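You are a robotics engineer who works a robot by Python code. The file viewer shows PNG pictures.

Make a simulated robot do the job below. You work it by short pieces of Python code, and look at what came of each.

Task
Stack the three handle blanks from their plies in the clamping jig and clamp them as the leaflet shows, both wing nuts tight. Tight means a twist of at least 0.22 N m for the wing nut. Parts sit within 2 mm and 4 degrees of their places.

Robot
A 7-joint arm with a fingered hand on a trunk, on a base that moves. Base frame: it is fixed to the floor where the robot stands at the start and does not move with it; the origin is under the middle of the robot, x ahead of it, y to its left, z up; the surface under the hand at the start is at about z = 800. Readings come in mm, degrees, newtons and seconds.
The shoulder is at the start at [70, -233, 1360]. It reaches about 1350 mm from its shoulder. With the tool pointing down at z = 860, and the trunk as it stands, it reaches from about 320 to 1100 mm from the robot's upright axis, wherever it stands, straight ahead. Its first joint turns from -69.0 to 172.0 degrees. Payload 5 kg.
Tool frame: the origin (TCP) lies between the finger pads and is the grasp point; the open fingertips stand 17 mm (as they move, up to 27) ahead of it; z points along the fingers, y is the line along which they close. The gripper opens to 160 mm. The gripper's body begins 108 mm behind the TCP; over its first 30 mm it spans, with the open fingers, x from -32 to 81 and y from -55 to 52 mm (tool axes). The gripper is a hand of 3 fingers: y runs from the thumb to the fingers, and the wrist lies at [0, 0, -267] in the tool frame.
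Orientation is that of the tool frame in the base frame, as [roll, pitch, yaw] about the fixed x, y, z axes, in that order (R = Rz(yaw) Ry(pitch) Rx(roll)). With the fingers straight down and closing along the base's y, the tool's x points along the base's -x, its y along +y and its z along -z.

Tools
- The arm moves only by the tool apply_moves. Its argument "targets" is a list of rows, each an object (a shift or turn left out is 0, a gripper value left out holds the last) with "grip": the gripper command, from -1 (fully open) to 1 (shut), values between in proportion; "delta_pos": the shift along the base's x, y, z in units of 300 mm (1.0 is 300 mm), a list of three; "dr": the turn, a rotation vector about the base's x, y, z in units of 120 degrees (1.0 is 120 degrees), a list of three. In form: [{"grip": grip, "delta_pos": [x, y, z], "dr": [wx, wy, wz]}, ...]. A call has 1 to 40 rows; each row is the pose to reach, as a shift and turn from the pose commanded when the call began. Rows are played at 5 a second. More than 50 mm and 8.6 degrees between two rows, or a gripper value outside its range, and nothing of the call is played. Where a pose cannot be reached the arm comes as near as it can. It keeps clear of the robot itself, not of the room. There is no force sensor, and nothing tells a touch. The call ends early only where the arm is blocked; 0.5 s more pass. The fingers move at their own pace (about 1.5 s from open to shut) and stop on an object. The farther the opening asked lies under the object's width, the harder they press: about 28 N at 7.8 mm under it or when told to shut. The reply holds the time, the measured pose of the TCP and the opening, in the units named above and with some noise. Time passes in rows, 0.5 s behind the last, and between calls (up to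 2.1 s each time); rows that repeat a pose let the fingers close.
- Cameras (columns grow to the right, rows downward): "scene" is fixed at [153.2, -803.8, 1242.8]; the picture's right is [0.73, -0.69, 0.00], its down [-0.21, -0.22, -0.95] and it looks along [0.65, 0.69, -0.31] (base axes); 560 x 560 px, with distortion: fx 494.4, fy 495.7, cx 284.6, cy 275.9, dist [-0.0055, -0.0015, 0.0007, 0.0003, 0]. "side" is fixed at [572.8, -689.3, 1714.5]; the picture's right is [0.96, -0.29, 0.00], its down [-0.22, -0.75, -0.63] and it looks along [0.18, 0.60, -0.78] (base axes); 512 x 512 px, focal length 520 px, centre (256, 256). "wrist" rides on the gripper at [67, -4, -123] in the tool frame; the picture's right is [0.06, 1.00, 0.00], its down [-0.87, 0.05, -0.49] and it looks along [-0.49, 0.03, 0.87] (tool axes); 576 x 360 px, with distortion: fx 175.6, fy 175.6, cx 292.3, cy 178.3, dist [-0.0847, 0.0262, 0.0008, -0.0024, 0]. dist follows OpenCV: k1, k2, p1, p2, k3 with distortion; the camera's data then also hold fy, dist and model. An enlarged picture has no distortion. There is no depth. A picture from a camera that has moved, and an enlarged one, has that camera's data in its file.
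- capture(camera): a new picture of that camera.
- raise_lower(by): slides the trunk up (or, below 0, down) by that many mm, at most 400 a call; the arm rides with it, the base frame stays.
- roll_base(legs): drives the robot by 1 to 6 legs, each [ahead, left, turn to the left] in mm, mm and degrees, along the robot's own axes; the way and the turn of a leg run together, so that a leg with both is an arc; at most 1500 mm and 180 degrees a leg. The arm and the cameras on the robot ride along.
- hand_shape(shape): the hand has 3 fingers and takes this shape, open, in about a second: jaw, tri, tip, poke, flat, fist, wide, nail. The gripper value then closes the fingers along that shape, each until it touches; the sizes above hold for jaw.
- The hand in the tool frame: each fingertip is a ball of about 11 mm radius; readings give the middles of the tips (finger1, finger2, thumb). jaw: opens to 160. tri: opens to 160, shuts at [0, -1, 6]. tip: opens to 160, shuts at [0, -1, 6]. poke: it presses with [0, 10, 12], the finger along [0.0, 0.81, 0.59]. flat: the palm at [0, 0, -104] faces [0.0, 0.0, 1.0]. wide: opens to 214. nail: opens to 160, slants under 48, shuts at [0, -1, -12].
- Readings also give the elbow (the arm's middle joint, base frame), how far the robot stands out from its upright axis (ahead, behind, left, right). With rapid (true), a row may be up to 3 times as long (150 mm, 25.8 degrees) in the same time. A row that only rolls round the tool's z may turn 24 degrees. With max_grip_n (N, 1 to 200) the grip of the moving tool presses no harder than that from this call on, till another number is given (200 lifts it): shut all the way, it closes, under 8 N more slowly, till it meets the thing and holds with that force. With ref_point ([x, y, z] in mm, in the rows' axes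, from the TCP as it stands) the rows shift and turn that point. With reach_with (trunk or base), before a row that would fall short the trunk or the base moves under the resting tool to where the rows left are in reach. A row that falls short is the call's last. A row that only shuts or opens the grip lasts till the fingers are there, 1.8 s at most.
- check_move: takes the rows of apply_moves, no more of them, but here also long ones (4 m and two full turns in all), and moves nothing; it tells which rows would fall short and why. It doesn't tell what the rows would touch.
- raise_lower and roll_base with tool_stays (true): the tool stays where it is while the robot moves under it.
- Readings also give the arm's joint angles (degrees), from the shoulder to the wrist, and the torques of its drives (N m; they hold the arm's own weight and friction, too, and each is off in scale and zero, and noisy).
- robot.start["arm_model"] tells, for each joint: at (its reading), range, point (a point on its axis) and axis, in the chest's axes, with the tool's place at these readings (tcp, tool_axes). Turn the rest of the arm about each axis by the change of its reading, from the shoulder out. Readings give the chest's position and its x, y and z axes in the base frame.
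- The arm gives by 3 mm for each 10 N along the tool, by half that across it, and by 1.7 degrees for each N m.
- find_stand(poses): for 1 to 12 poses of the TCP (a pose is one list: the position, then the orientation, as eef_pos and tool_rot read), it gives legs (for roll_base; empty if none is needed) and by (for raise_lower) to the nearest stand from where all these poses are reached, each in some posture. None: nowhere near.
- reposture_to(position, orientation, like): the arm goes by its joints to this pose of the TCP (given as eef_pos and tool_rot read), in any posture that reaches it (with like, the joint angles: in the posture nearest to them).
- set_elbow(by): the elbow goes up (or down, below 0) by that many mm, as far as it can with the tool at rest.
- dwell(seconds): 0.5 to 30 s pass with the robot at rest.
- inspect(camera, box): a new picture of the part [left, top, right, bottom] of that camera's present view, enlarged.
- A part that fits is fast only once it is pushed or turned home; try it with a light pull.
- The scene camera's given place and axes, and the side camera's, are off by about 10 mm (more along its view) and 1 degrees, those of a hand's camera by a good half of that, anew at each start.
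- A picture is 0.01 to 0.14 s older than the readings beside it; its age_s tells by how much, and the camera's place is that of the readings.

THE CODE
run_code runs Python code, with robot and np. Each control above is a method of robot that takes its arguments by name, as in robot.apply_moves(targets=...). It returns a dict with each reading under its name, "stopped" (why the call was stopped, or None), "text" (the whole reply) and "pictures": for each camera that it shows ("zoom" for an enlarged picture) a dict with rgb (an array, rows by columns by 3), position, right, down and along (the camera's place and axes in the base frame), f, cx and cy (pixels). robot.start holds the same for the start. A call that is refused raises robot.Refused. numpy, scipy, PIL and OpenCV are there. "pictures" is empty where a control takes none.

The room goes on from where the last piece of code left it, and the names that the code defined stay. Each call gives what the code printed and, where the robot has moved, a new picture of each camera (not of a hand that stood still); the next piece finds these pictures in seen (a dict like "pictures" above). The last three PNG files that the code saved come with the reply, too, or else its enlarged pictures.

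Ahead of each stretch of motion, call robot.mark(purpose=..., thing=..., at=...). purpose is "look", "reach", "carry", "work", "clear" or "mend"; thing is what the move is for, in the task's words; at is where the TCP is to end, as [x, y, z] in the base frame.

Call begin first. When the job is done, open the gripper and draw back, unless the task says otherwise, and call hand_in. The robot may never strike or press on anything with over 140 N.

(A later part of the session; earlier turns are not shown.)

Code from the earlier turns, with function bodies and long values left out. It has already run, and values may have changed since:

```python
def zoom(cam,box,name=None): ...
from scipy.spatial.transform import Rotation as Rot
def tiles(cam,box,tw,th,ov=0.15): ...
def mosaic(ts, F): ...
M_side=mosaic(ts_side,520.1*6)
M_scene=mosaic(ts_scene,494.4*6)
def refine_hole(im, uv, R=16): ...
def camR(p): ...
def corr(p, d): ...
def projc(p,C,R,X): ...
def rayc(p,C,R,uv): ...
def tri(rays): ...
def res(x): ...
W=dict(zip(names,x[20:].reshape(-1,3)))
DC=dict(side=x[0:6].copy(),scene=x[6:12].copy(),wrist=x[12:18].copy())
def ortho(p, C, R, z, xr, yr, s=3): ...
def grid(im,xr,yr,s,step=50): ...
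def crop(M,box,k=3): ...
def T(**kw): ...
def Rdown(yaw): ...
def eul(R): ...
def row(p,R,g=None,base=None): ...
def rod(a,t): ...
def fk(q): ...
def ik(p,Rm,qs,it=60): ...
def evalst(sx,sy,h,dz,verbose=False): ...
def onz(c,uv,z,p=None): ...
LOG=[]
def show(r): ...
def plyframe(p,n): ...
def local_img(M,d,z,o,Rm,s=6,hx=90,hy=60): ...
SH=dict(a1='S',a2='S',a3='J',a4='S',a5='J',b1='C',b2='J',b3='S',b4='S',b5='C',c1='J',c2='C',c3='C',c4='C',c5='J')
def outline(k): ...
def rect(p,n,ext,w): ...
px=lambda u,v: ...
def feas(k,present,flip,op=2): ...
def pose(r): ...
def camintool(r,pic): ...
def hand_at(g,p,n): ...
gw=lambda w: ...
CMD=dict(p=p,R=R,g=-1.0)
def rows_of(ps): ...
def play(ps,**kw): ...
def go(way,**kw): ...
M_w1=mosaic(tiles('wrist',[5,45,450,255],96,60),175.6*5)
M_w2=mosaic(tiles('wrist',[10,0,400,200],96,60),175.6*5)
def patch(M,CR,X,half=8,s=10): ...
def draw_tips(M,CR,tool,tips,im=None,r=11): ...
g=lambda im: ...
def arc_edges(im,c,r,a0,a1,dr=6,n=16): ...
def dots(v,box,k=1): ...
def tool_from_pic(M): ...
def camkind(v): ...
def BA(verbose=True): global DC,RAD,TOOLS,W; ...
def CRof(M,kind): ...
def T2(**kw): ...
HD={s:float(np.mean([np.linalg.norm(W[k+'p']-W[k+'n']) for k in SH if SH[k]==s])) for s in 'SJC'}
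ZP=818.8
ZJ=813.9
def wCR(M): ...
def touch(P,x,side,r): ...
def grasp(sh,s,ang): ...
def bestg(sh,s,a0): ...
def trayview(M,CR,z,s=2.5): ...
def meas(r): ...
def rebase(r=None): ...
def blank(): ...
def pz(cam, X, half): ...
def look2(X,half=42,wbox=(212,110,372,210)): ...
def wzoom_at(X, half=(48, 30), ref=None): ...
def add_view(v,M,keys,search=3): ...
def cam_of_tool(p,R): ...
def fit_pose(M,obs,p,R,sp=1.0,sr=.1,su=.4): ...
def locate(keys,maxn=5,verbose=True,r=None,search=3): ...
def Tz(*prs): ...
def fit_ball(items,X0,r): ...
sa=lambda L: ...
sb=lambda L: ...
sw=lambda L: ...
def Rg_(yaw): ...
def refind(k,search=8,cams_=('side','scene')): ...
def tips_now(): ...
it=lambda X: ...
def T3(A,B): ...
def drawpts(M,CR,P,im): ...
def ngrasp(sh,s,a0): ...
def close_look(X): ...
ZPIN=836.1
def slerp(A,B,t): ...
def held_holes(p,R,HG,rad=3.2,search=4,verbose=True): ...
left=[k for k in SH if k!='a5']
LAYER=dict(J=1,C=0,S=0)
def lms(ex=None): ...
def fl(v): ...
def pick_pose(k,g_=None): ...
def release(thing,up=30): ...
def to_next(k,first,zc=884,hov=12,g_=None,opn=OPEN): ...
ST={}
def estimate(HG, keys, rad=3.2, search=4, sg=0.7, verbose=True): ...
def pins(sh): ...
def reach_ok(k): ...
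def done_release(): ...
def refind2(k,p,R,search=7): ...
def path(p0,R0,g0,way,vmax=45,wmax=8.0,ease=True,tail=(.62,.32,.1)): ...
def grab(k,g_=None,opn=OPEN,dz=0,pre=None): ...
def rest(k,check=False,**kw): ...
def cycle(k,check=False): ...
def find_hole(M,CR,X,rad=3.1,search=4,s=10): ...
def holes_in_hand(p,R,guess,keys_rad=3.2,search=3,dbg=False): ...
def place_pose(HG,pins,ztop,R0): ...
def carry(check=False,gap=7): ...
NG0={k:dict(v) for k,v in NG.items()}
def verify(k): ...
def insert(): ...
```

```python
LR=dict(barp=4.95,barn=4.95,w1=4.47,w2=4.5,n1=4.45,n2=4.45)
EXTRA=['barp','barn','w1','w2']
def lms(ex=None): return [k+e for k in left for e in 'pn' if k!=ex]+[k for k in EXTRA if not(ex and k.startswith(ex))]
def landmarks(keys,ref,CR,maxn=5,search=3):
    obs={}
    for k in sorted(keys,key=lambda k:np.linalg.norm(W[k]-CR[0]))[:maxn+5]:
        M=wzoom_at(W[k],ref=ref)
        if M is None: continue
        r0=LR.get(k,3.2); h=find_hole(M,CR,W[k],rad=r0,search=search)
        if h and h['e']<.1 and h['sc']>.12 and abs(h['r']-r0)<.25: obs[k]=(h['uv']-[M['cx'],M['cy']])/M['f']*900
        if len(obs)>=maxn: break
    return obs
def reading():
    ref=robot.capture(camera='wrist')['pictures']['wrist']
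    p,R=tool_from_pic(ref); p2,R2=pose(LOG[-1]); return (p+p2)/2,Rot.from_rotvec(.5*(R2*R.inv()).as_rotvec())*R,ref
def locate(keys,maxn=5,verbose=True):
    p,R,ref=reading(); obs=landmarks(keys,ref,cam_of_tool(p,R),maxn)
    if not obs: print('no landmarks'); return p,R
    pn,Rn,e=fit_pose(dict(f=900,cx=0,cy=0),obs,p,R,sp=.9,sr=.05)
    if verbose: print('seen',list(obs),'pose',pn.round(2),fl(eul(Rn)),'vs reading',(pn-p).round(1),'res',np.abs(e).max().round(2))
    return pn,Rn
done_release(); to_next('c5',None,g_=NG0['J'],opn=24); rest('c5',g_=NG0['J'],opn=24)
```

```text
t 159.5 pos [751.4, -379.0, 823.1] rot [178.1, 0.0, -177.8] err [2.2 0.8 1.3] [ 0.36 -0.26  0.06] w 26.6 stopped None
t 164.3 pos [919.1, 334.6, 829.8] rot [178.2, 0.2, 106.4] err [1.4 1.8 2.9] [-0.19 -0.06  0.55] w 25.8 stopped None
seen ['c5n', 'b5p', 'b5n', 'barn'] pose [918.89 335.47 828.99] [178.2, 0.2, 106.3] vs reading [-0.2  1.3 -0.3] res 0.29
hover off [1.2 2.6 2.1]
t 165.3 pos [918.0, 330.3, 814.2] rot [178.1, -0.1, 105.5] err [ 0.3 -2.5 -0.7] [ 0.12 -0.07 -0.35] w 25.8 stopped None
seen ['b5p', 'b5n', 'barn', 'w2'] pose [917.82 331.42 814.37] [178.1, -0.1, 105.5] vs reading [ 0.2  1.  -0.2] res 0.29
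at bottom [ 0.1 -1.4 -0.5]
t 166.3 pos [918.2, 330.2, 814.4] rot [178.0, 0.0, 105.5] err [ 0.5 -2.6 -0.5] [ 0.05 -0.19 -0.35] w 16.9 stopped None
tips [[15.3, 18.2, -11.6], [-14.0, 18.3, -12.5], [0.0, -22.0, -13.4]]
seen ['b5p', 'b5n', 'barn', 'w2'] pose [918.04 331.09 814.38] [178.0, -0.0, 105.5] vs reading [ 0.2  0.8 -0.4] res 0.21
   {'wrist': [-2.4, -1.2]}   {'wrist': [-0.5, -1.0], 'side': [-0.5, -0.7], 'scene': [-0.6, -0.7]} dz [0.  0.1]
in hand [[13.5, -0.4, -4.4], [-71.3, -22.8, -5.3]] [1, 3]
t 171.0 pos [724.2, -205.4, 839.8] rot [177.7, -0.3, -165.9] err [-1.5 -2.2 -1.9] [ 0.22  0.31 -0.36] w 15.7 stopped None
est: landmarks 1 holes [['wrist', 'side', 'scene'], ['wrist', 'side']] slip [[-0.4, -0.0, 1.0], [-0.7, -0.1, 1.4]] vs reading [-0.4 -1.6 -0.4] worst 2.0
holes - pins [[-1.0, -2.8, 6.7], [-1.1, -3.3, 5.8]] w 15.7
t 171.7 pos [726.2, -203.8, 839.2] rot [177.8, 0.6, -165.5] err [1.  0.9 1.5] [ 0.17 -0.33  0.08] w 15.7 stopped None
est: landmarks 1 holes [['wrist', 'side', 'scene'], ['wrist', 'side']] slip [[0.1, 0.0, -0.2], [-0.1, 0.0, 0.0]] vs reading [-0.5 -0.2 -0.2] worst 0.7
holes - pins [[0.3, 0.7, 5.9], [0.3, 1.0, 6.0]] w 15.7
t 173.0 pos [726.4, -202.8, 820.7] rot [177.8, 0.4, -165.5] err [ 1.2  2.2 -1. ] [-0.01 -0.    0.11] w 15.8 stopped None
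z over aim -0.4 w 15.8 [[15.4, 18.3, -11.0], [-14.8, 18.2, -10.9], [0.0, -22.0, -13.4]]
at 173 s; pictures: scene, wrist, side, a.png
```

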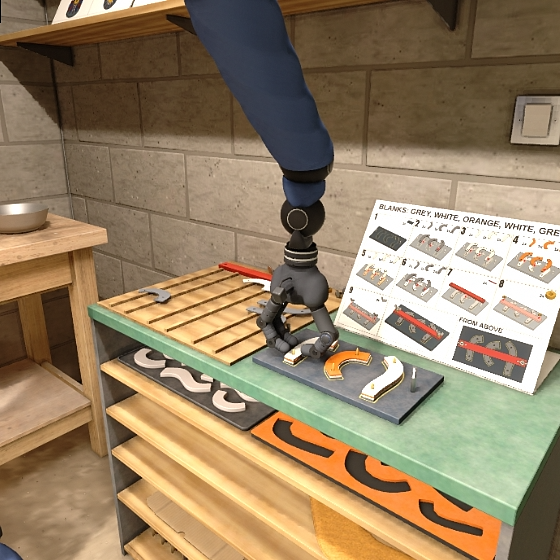

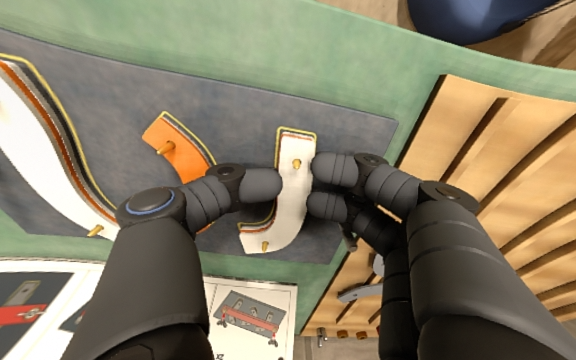

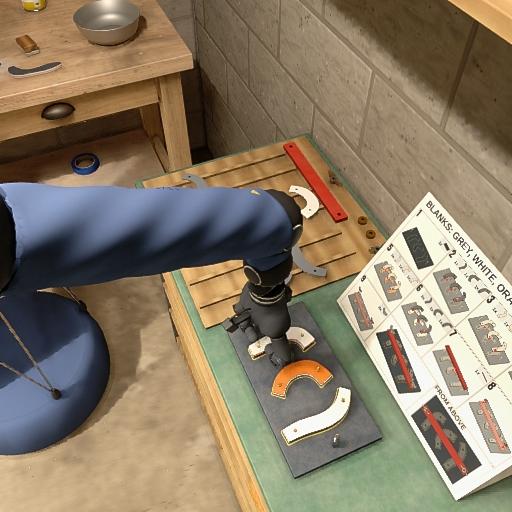

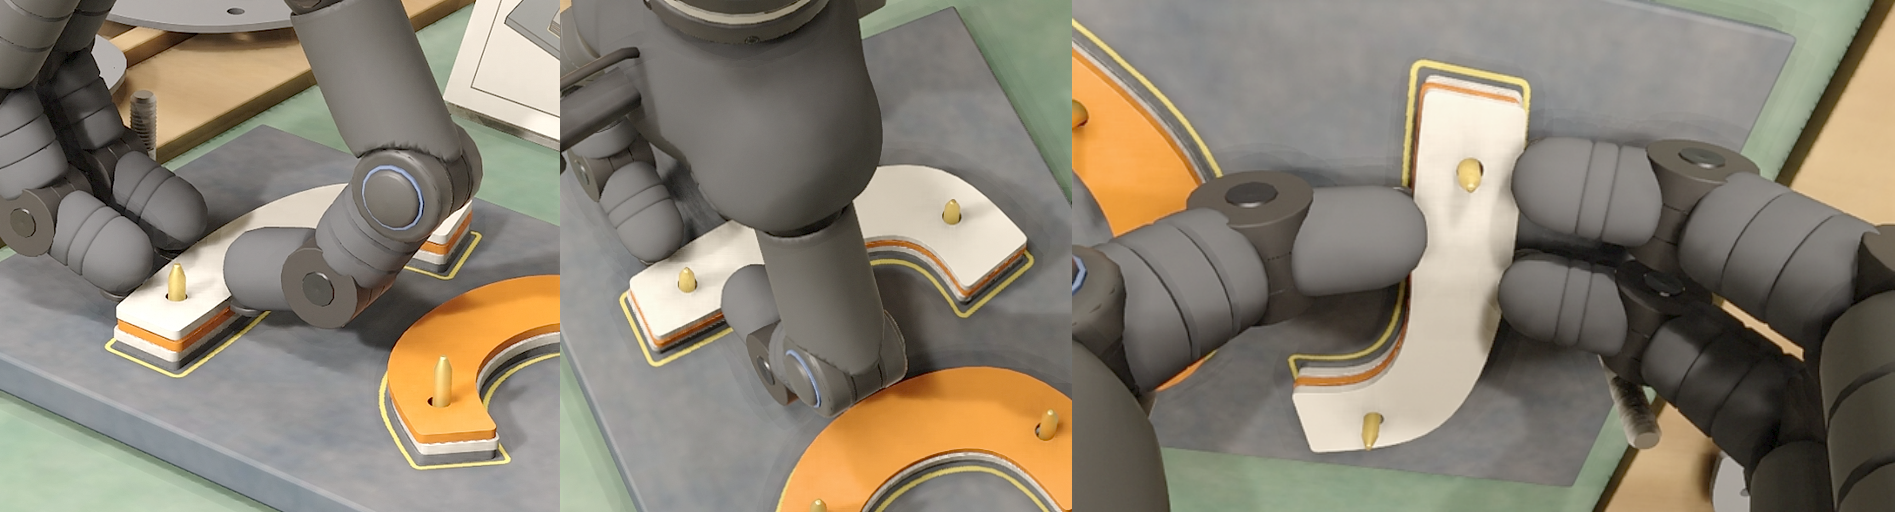

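```python
gb=dict(NG0['C']); gb['c']=gb['c']-3.4*gb['u']
done_release(); to_next('b5',None,g_=gb,opn=25,hov=9)
pg,Rg=pick_pose('b5',gb); u=Rg.apply([0,1,0])*[1,1,0]
robot.mark(purpose='reach',thing='white ply',at=fl(pg-7*u))
r=play([(np.r_[pg[:2],821.5],Rg,gw(25)),(np.r_[pg[:2],818.5],Rg,gw(25)),(np.r_[pg[:2],817.0],Rg,gw(25))])
p,R=locate(lms('b5')); print(p-CMD['p'],r['fingertips'])
a,b,w=close_look(p+[10,0,5])
```

```text
t 174.2 pos [726.7, -202.1, 822.6] rot [177.8, 0.4, -165.4] err [1.5 2.9 0.9] [-0.01 -0.    0.21] w 24.7 stopped None
t 178.1 pos [945.9, 154.0, 823.4] rot [178.6, 0.0, 97.9] err [-0.8  2.7 -0.5] [-0.05  0.4   0.01] w 25.2 stopped None
seen ['b5p', 'b5n', 'barn', 'w2'] pose [947.19 153.98 823.11] [178.5, 0.0, 97.9] vs reading [ 0.4  0.4 -0.1] res 0.67
hover off [ 0.5  2.7 -0.8]
t 179.2 pos [947.6, 151.7, 817.5] rot [177.8, 0.0, 97.9] err [0.9 0.4 0.5] [ 0.05 -0.4   0.01] w 25.2 stopped None
seen ['barn', 'w2', 'a4n'] pose [947.06 150.83 817.78] [177.8, 0.0, 97.9] vs reading [-0.3  0.1  0.8] res 0.35
[ 0.31791545 -0.48200246  0.77842228] [[14.9, 22.5, -10.7], [-15.5, 22.8, -12.5], [-0.2, -25.3, -12.7]]
at 179 s; pictures: scene, wrist, side, a.png
```

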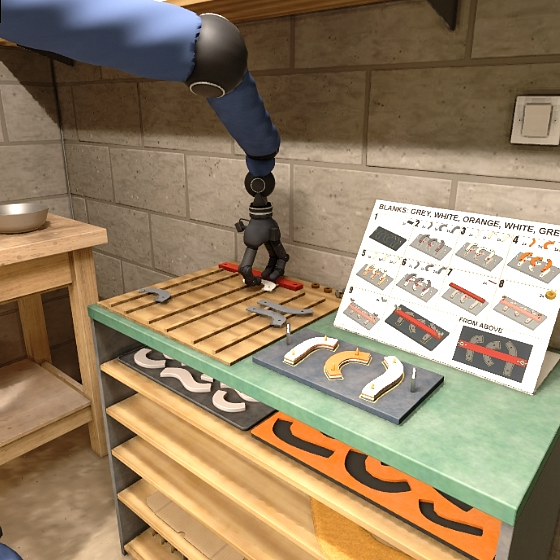

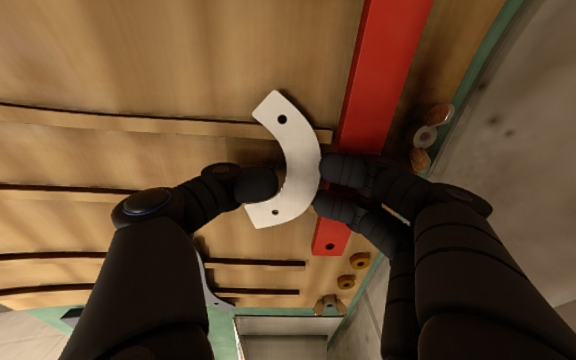

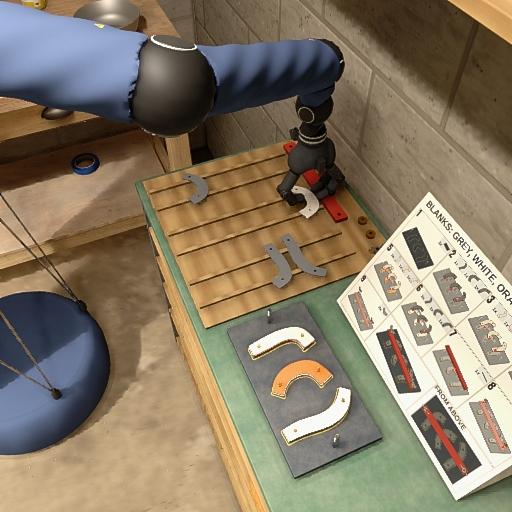

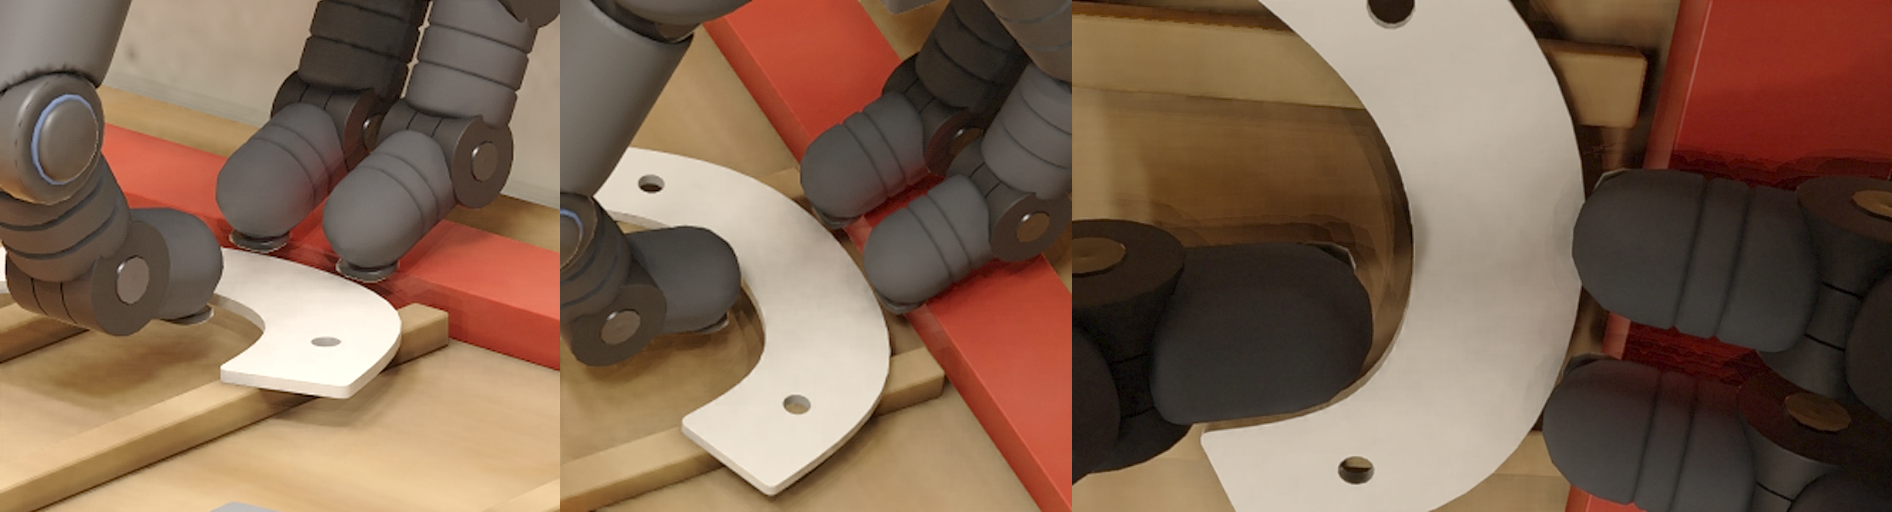

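```python
ps=[(np.r_[(pg-.8*u)[:2],815.6],Rg,gw(25)),(np.r_[(pg-3.5*u)[:2],814.8],Rg,gw(25)),(np.r_[(pg-7*u)[:2],814.4],Rg,gw(25))]
r=play(ps)
p,R=locate(lms('b5')); print(p-CMD['p'],r['fingertips'])
W['b5p']=W['b5p']-5*u; W['b5n']=W['b5n']-5*u; refind2('b5',p,R,search=5)
def shut(k,expect=np.zeros(3)):
    r=play([(CMD['p'].copy(),CMD['R'],1.0)],max_grip_n=5); print('tips',r['fingertips'])
    p,R=locate(lms(k))
    HG=R.inv().apply(np.array([W[k+'p'],W[k+'n']])+expect-p)
    H,n=held_holes(p,R,HG,search=5); H[:,2]=np.clip(H[:,2],ZP,ZP+1)
    ST.update(k=k,HG=R.inv().apply(H-p),R=R,p=p); print('in hand',ST['HG'].round(1).tolist(),n)
    t=np.array(r['fingertips'])
    return 13.5<r['width']<19.5 and abs(t[0,1]-t[1,1])<4.5 and 813.3<p[2]<816.0 and min(n)>=1 and abs(np.linalg.norm(H[0]-H[1])-HD[SH[k]])<1
if 813.8<p[2]<815.7:
    ok=shut('b5',-4*u); print(ok)
a,b,w=close_look(p+[10,0,5])
```

```text
t 180.4 pos [941.5, 150.0, 816.8] rot [177.8, 0.0, 97.9] err [ 1.7 -0.4  2.4] [ 0.05 -0.4   0.01] w 25.2 stopped None
seen ['barn', 'w2', 'a4n'] pose [940.6  150.02 816.95] [177.9, -0.0, 98.0] vs reading [-0.   0.3  0.1] res 0.08
[ 0.79104235 -0.32638081  2.54953648] [[14.9, 22.5, -10.7], [-15.5, 22.8, -12.5], [-0.2, -25.3, -12.7]]
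   {'wrist': [4.9, 0.4], 'side': [4.8, 0.5], 'scene': [-4.5, 2.9]}   {'wrist': [4.9, 0.5], 'side': [4.8, 0.6], 'scene': [4.8, 0.5]} dz [-0.9  0. ]
b5 moved [[2.7, 2.7, 0.0], [4.8, 0.6, 0.0]] [3, 3]
at 180 s; pictures: scene, wrist, side, a.png
```

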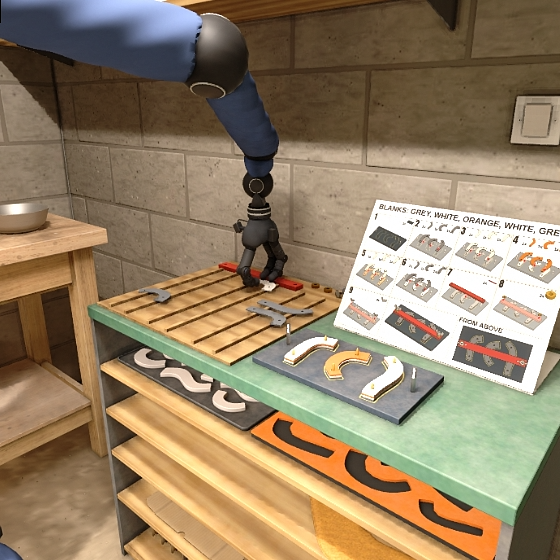

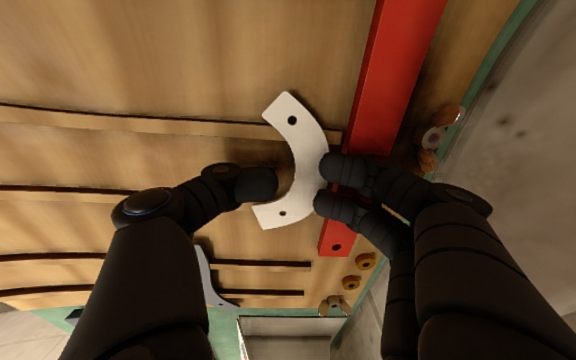

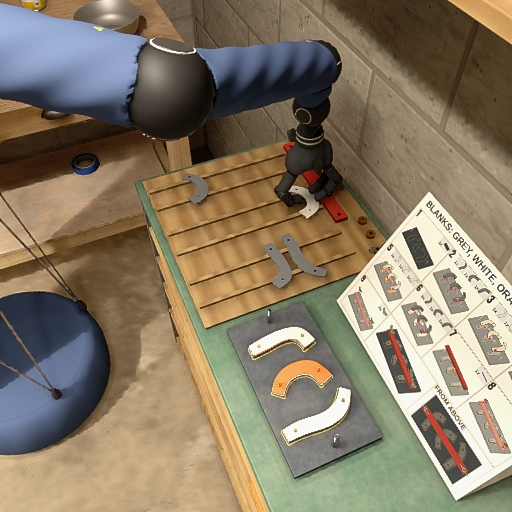

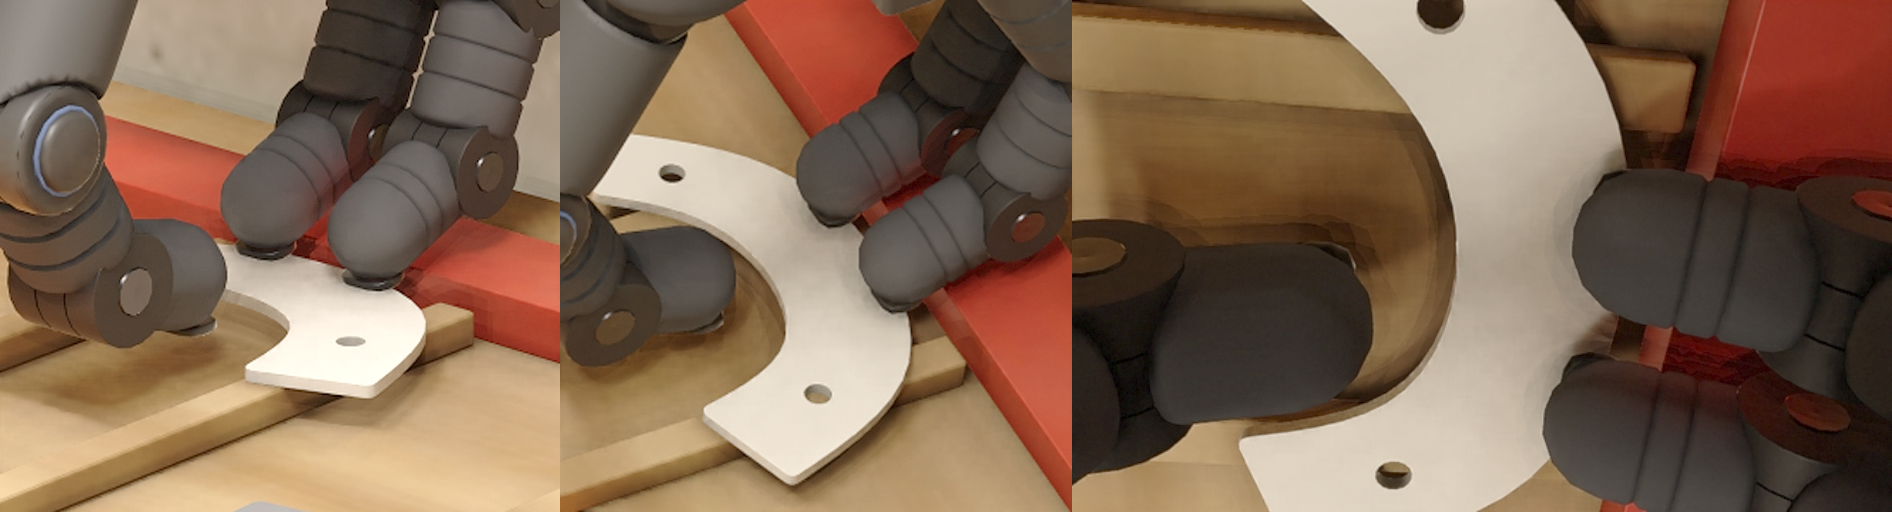

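```python
W['b5p']=W['b5p']+[2.2,-2.2,0]; print(W['b5p'],W['b5n'])
robot.mark(purpose='mend',thing='white ply',at=fl(pg))
q=pg-1.0*u
ps=[(np.r_[(pg-6*u)[:2],818.5],Rg,gw(25)),(np.r_[q[:2],819.5],Rg,gw(25)),(np.r_[q[:2],816.5],Rg,gw(25)),(np.r_[q[:2],813.6],Rg,gw(25))]
r=play(ps)
p,R=locate(lms('b5')); print(p-CMD['p'],r['fingertips'])
H,n=held_holes(p,R,R.inv().apply(np.array([W['b5p'],W['b5n']])-p),search=3)
a,b,w=close_look(p+[10,0,5])
```

```text
[928.97867487 190.33361677 818.8       ] [936.62828705 113.79824404 818.8       ]
t 181.5 pos [946.5, 150.5, 815.7] rot [177.8, 0.0, 97.9] err [ 0.7 -0.7  2.1] [ 0.05 -0.4   0.01] w 25.2 stopped None
seen ['barn', 'w2', 'a4n'] pose [946.18 150.84 816.37] [177.8, -0.0, 97.9] vs reading [0.8 1.  1. ] res 0.27
[ 0.4281142  -0.33499202  2.77219455] [[15.5, 23.5, -11.8], [-15.5, 22.8, -12.5], [-0.2, -25.3, -12.7]]
   {'wrist': [0.2, -0.5], 'side': [0.6, 1.5], 'scene': [0.3, -1.8]}   {'wrist': [0.5, -1.8], 'side': [0.8, 1.6], 'scene': [3.5, 3.8]} dz [0.3 1.8]
at 182 s; pictures: scene, wrist, side, a.png
```

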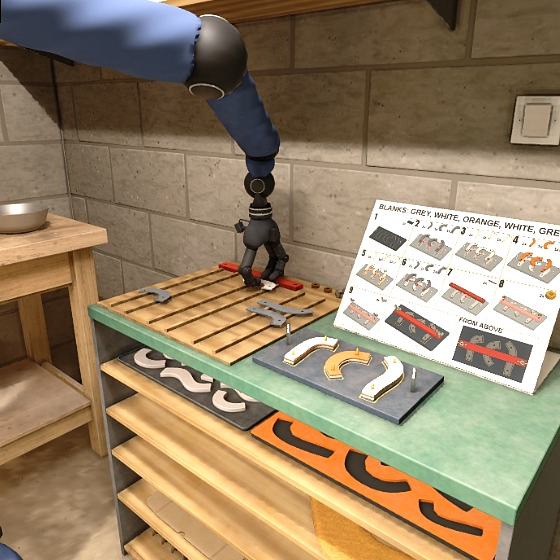

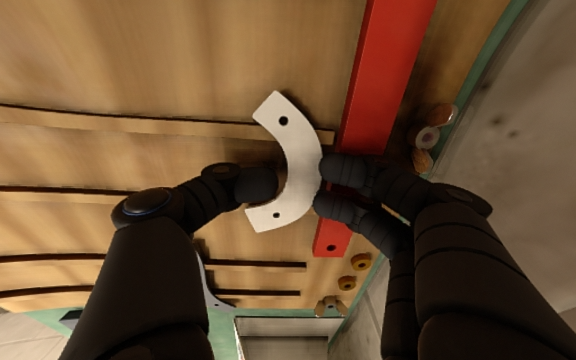

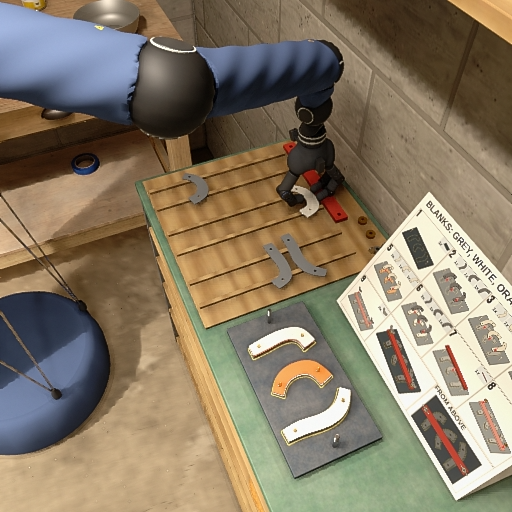

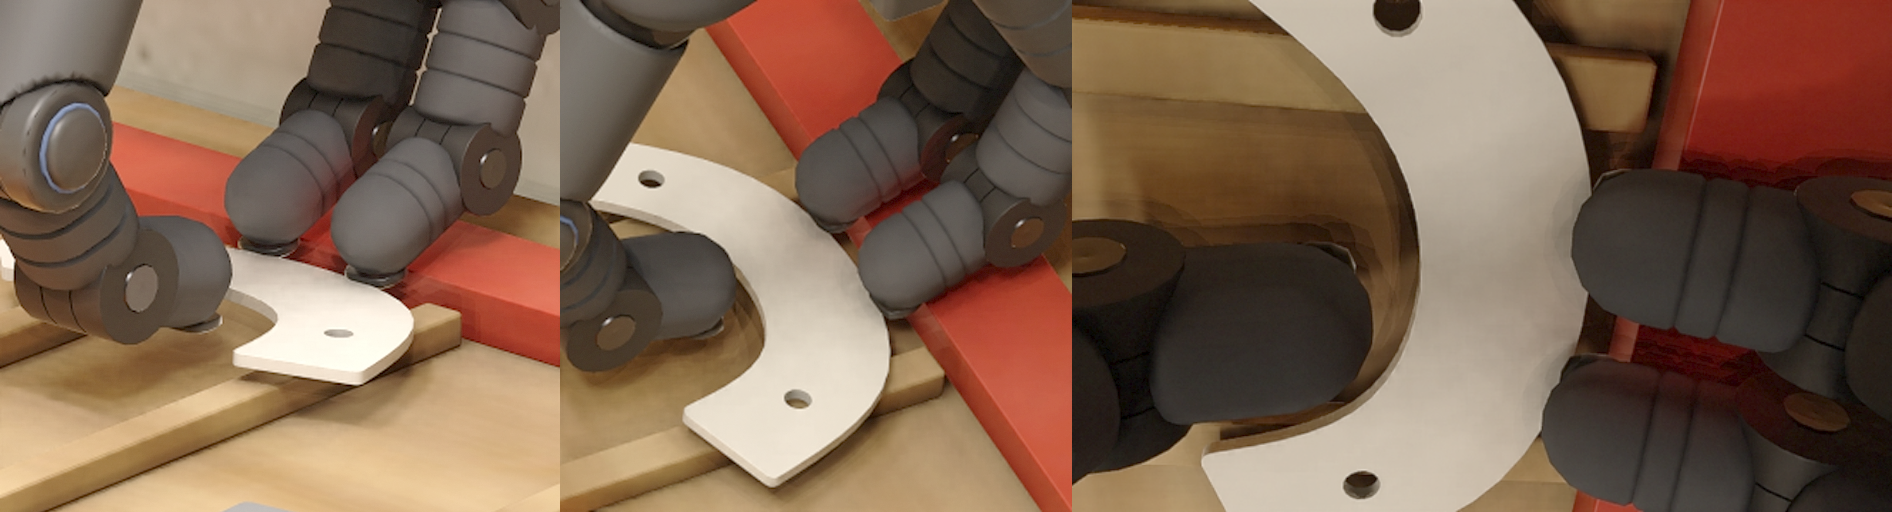

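```python
bo,bR=plyframe(W['barp'],W['barn'])
def bar_gap(tip,u):
    # way from the ply's edge to the bar along the finger, worst of the finger's two sides
    n=np.array([-u[1],u[0]]); o=[]
    for s in(-7,7):
        q=(tip+n*s-bo)@bR; d=u@bR; o.append((-16-q[1])/d[1])
    return min(o)
for s in np.arange(-30,-8,2.):
    best=None
    for a0 in(25,35,45,55):
        try: x=ngrasp('C',s,a0)
        except Exception: x=None
        if x and abs(x['df'])<.2 and x['w']<28 and (best is None or abs(x['nrm'][2])<abs(best['nrm'][2])): best=x
    if best:
        cc,yy,tp_=hand_at(best,W['b5p'],W['b5n']); o,Rm=plyframe(W['b5p'],W['b5n'])
        cj,yj,_=hand_at(best,W['C1'],W['C2'])
        print(s,round(best['ang'],1),np.round(best['tips'],0).tolist(),np.round(best['nrm']),round(best['w'],1),'gap',round(bar_gap(tp_[1],Rm@best['u']),1),'pin in hand',Rdown(yj).inv().apply(W['C1']-np.r_[cj,0])[:2].round(1),Rdown(yj).inv().apply(W['C2']-np.r_[cj,0])[:2].round(1),Rdown(yj).inv().apply(W['J1']-np.r_[cj,0])[:2].round(1))
```

```text
-24.0 52.5 [[-56.0, -6.0], [-38.0, 17.0], [-30.0, -7.0]] [13. -7.  4.] 21.0 gap 27.9 pin in hand [-0.6  1.9] [-47.4 -59.1] [-66.1  59.9]
-22.0 50.5 [[-54.0, -3.0], [-35.0, 20.0], [-28.0, -5.0]] [  5. -13.   9.] 21.3 gap 23.4 pin in hand [2.5 2.1] [-46.5 -57.3] [-61.   62.3]
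-20.0 47.9 [[-52.0, -0.0], [-32.0, 22.0], [-26.0, -3.0]] [ 8. -9.  8.] 21.4 gap 19.1 pin in hand [5.8 2.2] [-45.8 -54.9] [-54.8  65.2]
-18.0 44.5 [[-50.0, 3.0], [-28.0, 24.0], [-24.0, -2.0]] [  8. -15.  10.] 21.6 gap 15.2 pin in hand [9.4 1.9] [-45.4 -52. ] [-47.4  68.4]
-16.0 40.4 [[-47.0, 7.0], [-24.0, 27.0], [-21.0, 0.0]] [ 14. -16.   9.] 21.9 gap 11.9 pin in hand [13.3  1.4] [-45.3 -48.5] [-38.6  71.8]
-14.0 34.1 [[-43.0, 12.0], [-18.0, 29.0], [-18.0, 2.0]] [ 13. -13.  12.] 22.2 gap 9.1 pin in hand [17.9 -0. ] [-45.9 -43.2] [-26.   75.6]
-12.0 27.5 [[-39.0, 16.0], [-12.0, 30.0], [-15.0, 3.0]] [ 16. -12.   8.] 22.5 gap 7.7 pin in hand [22.1 -2.2] [-46.1 -37.7] [-12.8  78. ]
-10.0 22.2 [[-35.0, 20.0], [-7.0, 31.0], [-13.0, 4.0]] [14. -9. 10.] 22.8 gap 7.1 pin in hand [25.6 -4.3] [-45.6 -33.4] [-1.7 78.8]
at 182 s; pictures: none, as the robot has not moved
```

```python
gb=ngrasp('C',-21,49); gb['c']=gb['c']+0.3*gb['u']; print({k:np.round(v,1).tolist() for k,v in gb.items()})
pg,Rg=pick_pose('b5',gb); p0=CMD['p'].copy()
robot.mark(purpose='mend',thing='white ply',at=fl(pg))
ps=go([(p0+[0,0,18],slerp(CMD['R'],Rg,.03),gw(25)),(np.r_[(p0[:2]+pg[:2])/2,838],slerp(CMD['R'],Rg,.5),gw(23)),(np.r_[pg[:2],834],Rg,gw(22.5)),(np.r_[pg[:2],825],Rg,gw(22.5))],vmax=18)
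r=play(ps); p,R=locate(lms('b5')); print(p-CMD['p']); CMD.update(p=p,R=R)
refind2('b5',p,R,search=3); print(np.linalg.norm(W['b5p']-W['b5n']))
_=look2(p)
```

```text
{'tips': [[-53.0, -1.8], [-33.4, 20.9], [-27.0, -4.4]], 'c': [-34.4, 1.9], 'df': -0.0, 'nrm': [8.7, -13.6, 8.6], 'w': 21.4, 'ang': 49.2, 's': -21, 'u': [-0.8, 0.7]}
t 183.9 pos [932.9, 186.4, 826.2] rot [177.9, -0.2, 145.0] err [ 1.6 -0.1  1.2] [ 0.36 -0.01  0.09] w 23.9 stopped None
seen ['barp', 'a4p', 'barn', 'a3p', 'w2'] pose [932.72 186.24 826.41] [177.8, -0.1, 145.0] vs reading [ 0.1  0.1 -0. ] res 0.25
[ 1.4231013  -0.21042251  1.40578287]
   {'wrist': [-0.4, 0.1]}   {'wrist': [-0.4, 0.2], 'side': [-0.1, -0.0], 'scene': [-0.1, -0.2]} dz [ 0.  -0.1]
b5 moved [[-0.4, 0.1, 0.0], [-0.1, 0.0, 0.0]] [1, 3]
77.02172041291571
at 184 s; pictures: scene, wrist, side, a.png
```

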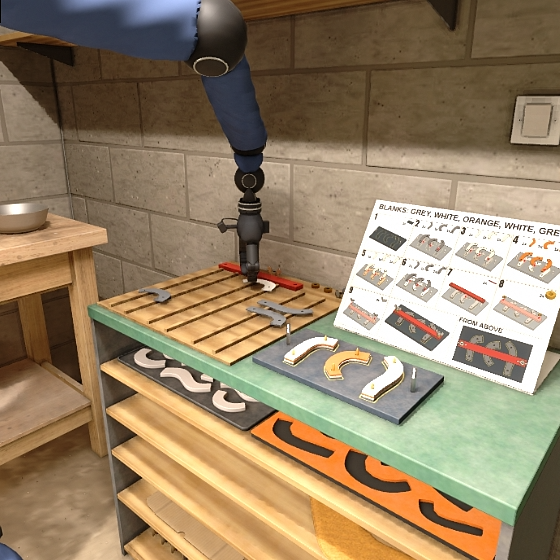

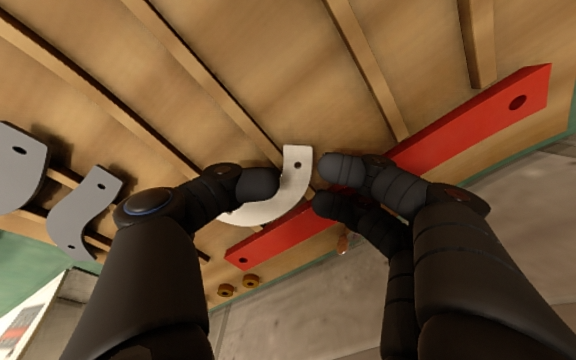

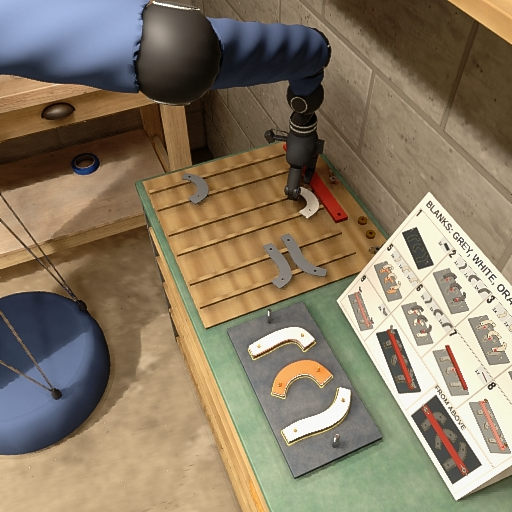

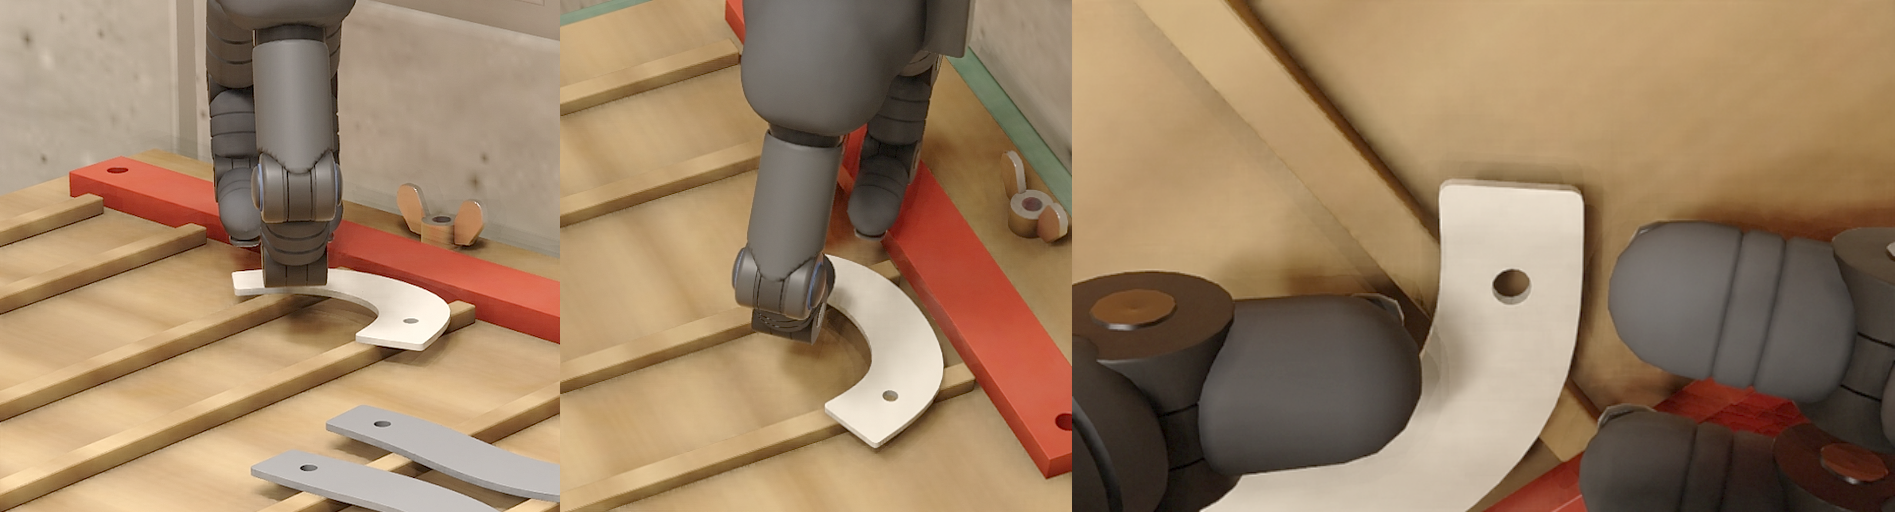

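```python
gb['c']=gb['c']-1.0*gb['u']
ok=grab('b5',g_=gb,opn=23); print(ok)
a,b,w=close_look(ST['p']+[10,0,5])
```

```text
t 185.0 pos [930.3, 184.8, 815.1] rot [178.4, -0.3, 145.0] err [-0.1 -0.9  0.2] [ 0.01  0.36 -0.09] w 23.8 stopped None
seen ['barp', 'a4p', 'barn', 'w2', 'a4n'] pose [930.27 185.62 814.92] [178.3, -0.3, 145.0] vs reading [-0.   0.5 -0.1] res 0.47
at bottom [-0.1 -0.1  0. ]
t 186.1 pos [930.3, 184.9, 814.9] rot [178.4, -0.3, 145.0] err [-0.1 -0.8  0. ] [ 0.01  0.36 -0.09] w 14.9 stopped None
tips [[14.9, 16.3, -11.4], [-14.9, 17.3, -11.5], [0.2, -20.2, -14.5]]
seen ['barp', 'a4p', 'barn', 'w2', 'a4n'] pose [930.22 185.75 814.74] [178.3, -0.3, 145.0] vs reading [-0.1  0.5 -0.1] res 0.43
   {'wrist': [-1.9, -1.7]}   {'wrist': [1.0, -2.5], 'side': [0.8, -0.1], 'scene': [2.7, 1.5]} dz [0.  1.3]
in hand [[4.6, 0.5, -4.0], [-47.3, -56.0, -7.0]] [1, 3]
True
at 186 s; pictures: scene, wrist, side, a.png
```

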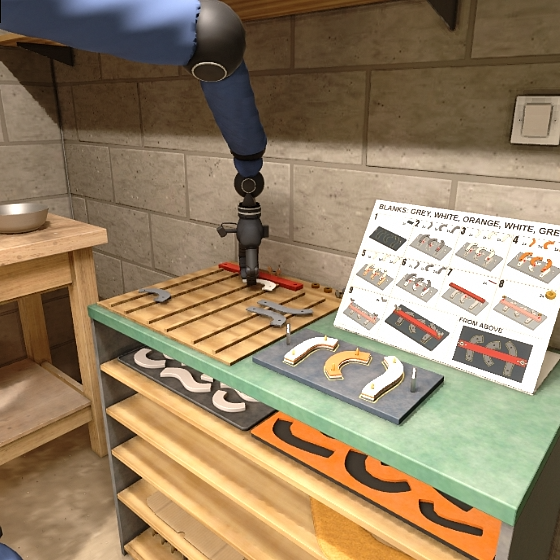

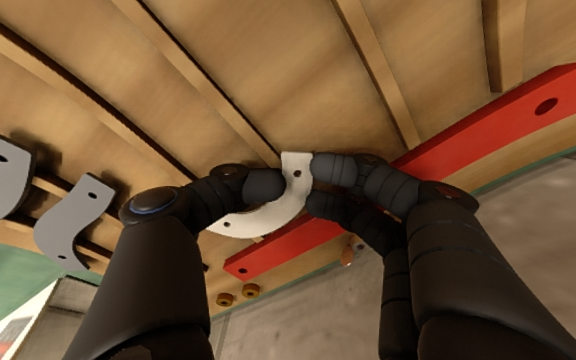

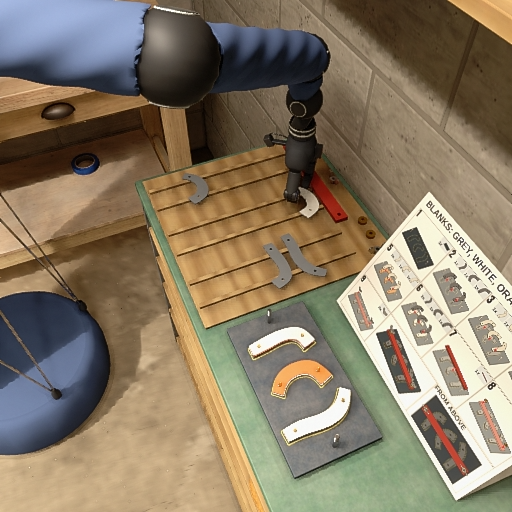

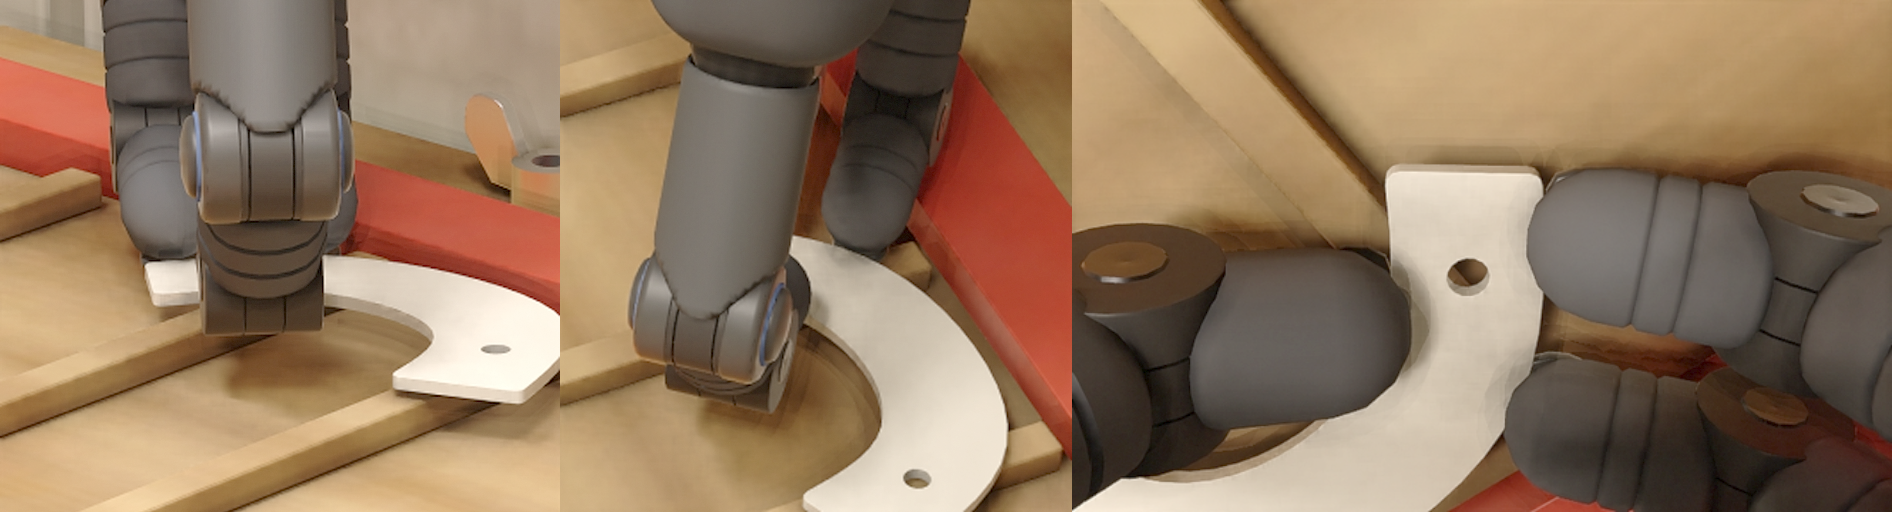

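```python
ok=carry(check=True,gap=8); print(ok)
if ok: r=insert()
else: _=look2(CMD['p'],wbox=(180,110,380,270))
```

```text
t 187.2 pos [929.1, 184.3, 842.3] rot [178.4, -0.3, 145.0] err [-1.3 -1.4  1.4] [ 0.01  0.36 -0.09] w 14.8 stopped None
est: landmarks 2 holes [['wrist'], ['wrist', 'side', 'scene']] slip [[0.1, -0.0, -0.2], [0.1, -0.0, -0.3]] vs reading [-0.6 -0.1 -0.9] worst 1.1
t 191.1 pos [731.0, -289.1, 843.9] rot [177.8, -0.8, -126.7] err [0.2 0.8 0.9] [-0.05 -0.07 -0.19] w 13.3 stopped None
est: landmarks 4 holes [['wrist', 'scene'], ['wrist']] slip [[0.1, -0.9, -0.0], [-0.2, -0.7, 3.2]] vs reading [-0.3 -0.9  0.2] worst 1.6
est: landmarks 4 holes [['wrist', 'scene'], ['wrist']] slip [[-0.0, 0.0, 0.0], [-0.0, 0.0, 0.1]] vs reading [-0.3 -0.9  0.3] worst 1.2
holes - pins [[0.0, 1.2, 11.6], [-0.3, 1.5, 8.5]] w 13.3
False
at 191 s; pictures: scene, wrist, side, a.png
```

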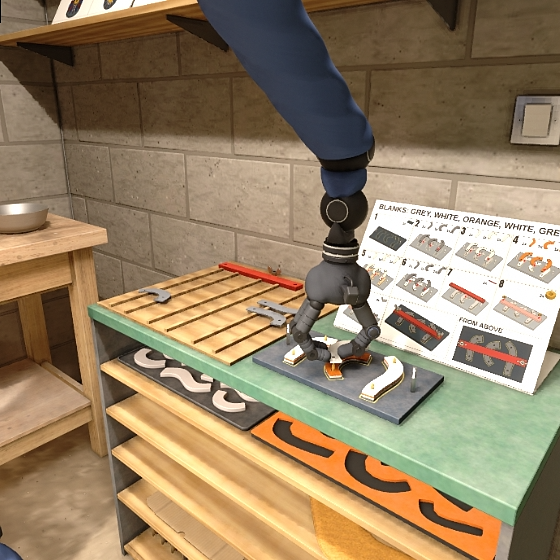

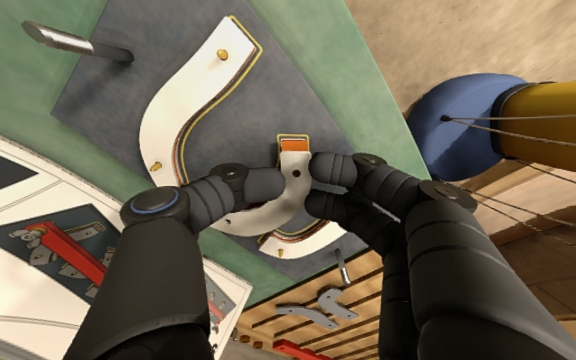

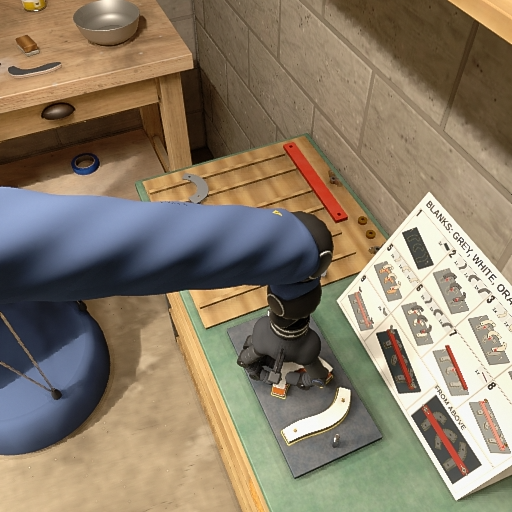

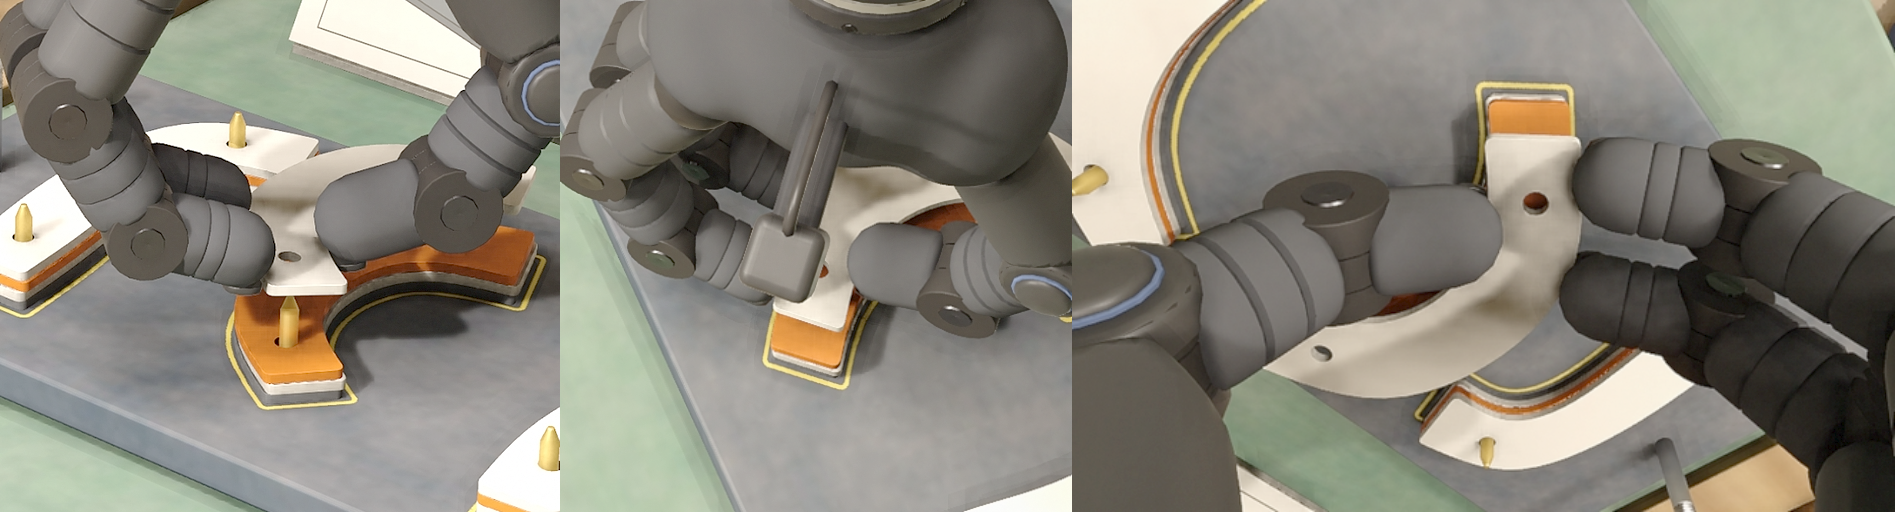

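```python
r=insert()
```

```text
t 192.6 pos [730.3, -290.2, 821.8] rot [179.7, 0.7, -127.1] err [-0.   0.7  0.6] [-0.23 -0.07 -0.26] w 13.3 stopped None
z over aim 0.1 w 13.3 [[14.8, 15.8, -12.1], [-14.9, 17.3, -11.5], [0.8, -19.3, -12.6]]
at 193 s; pictures: scene, wrist, side, a.png
```

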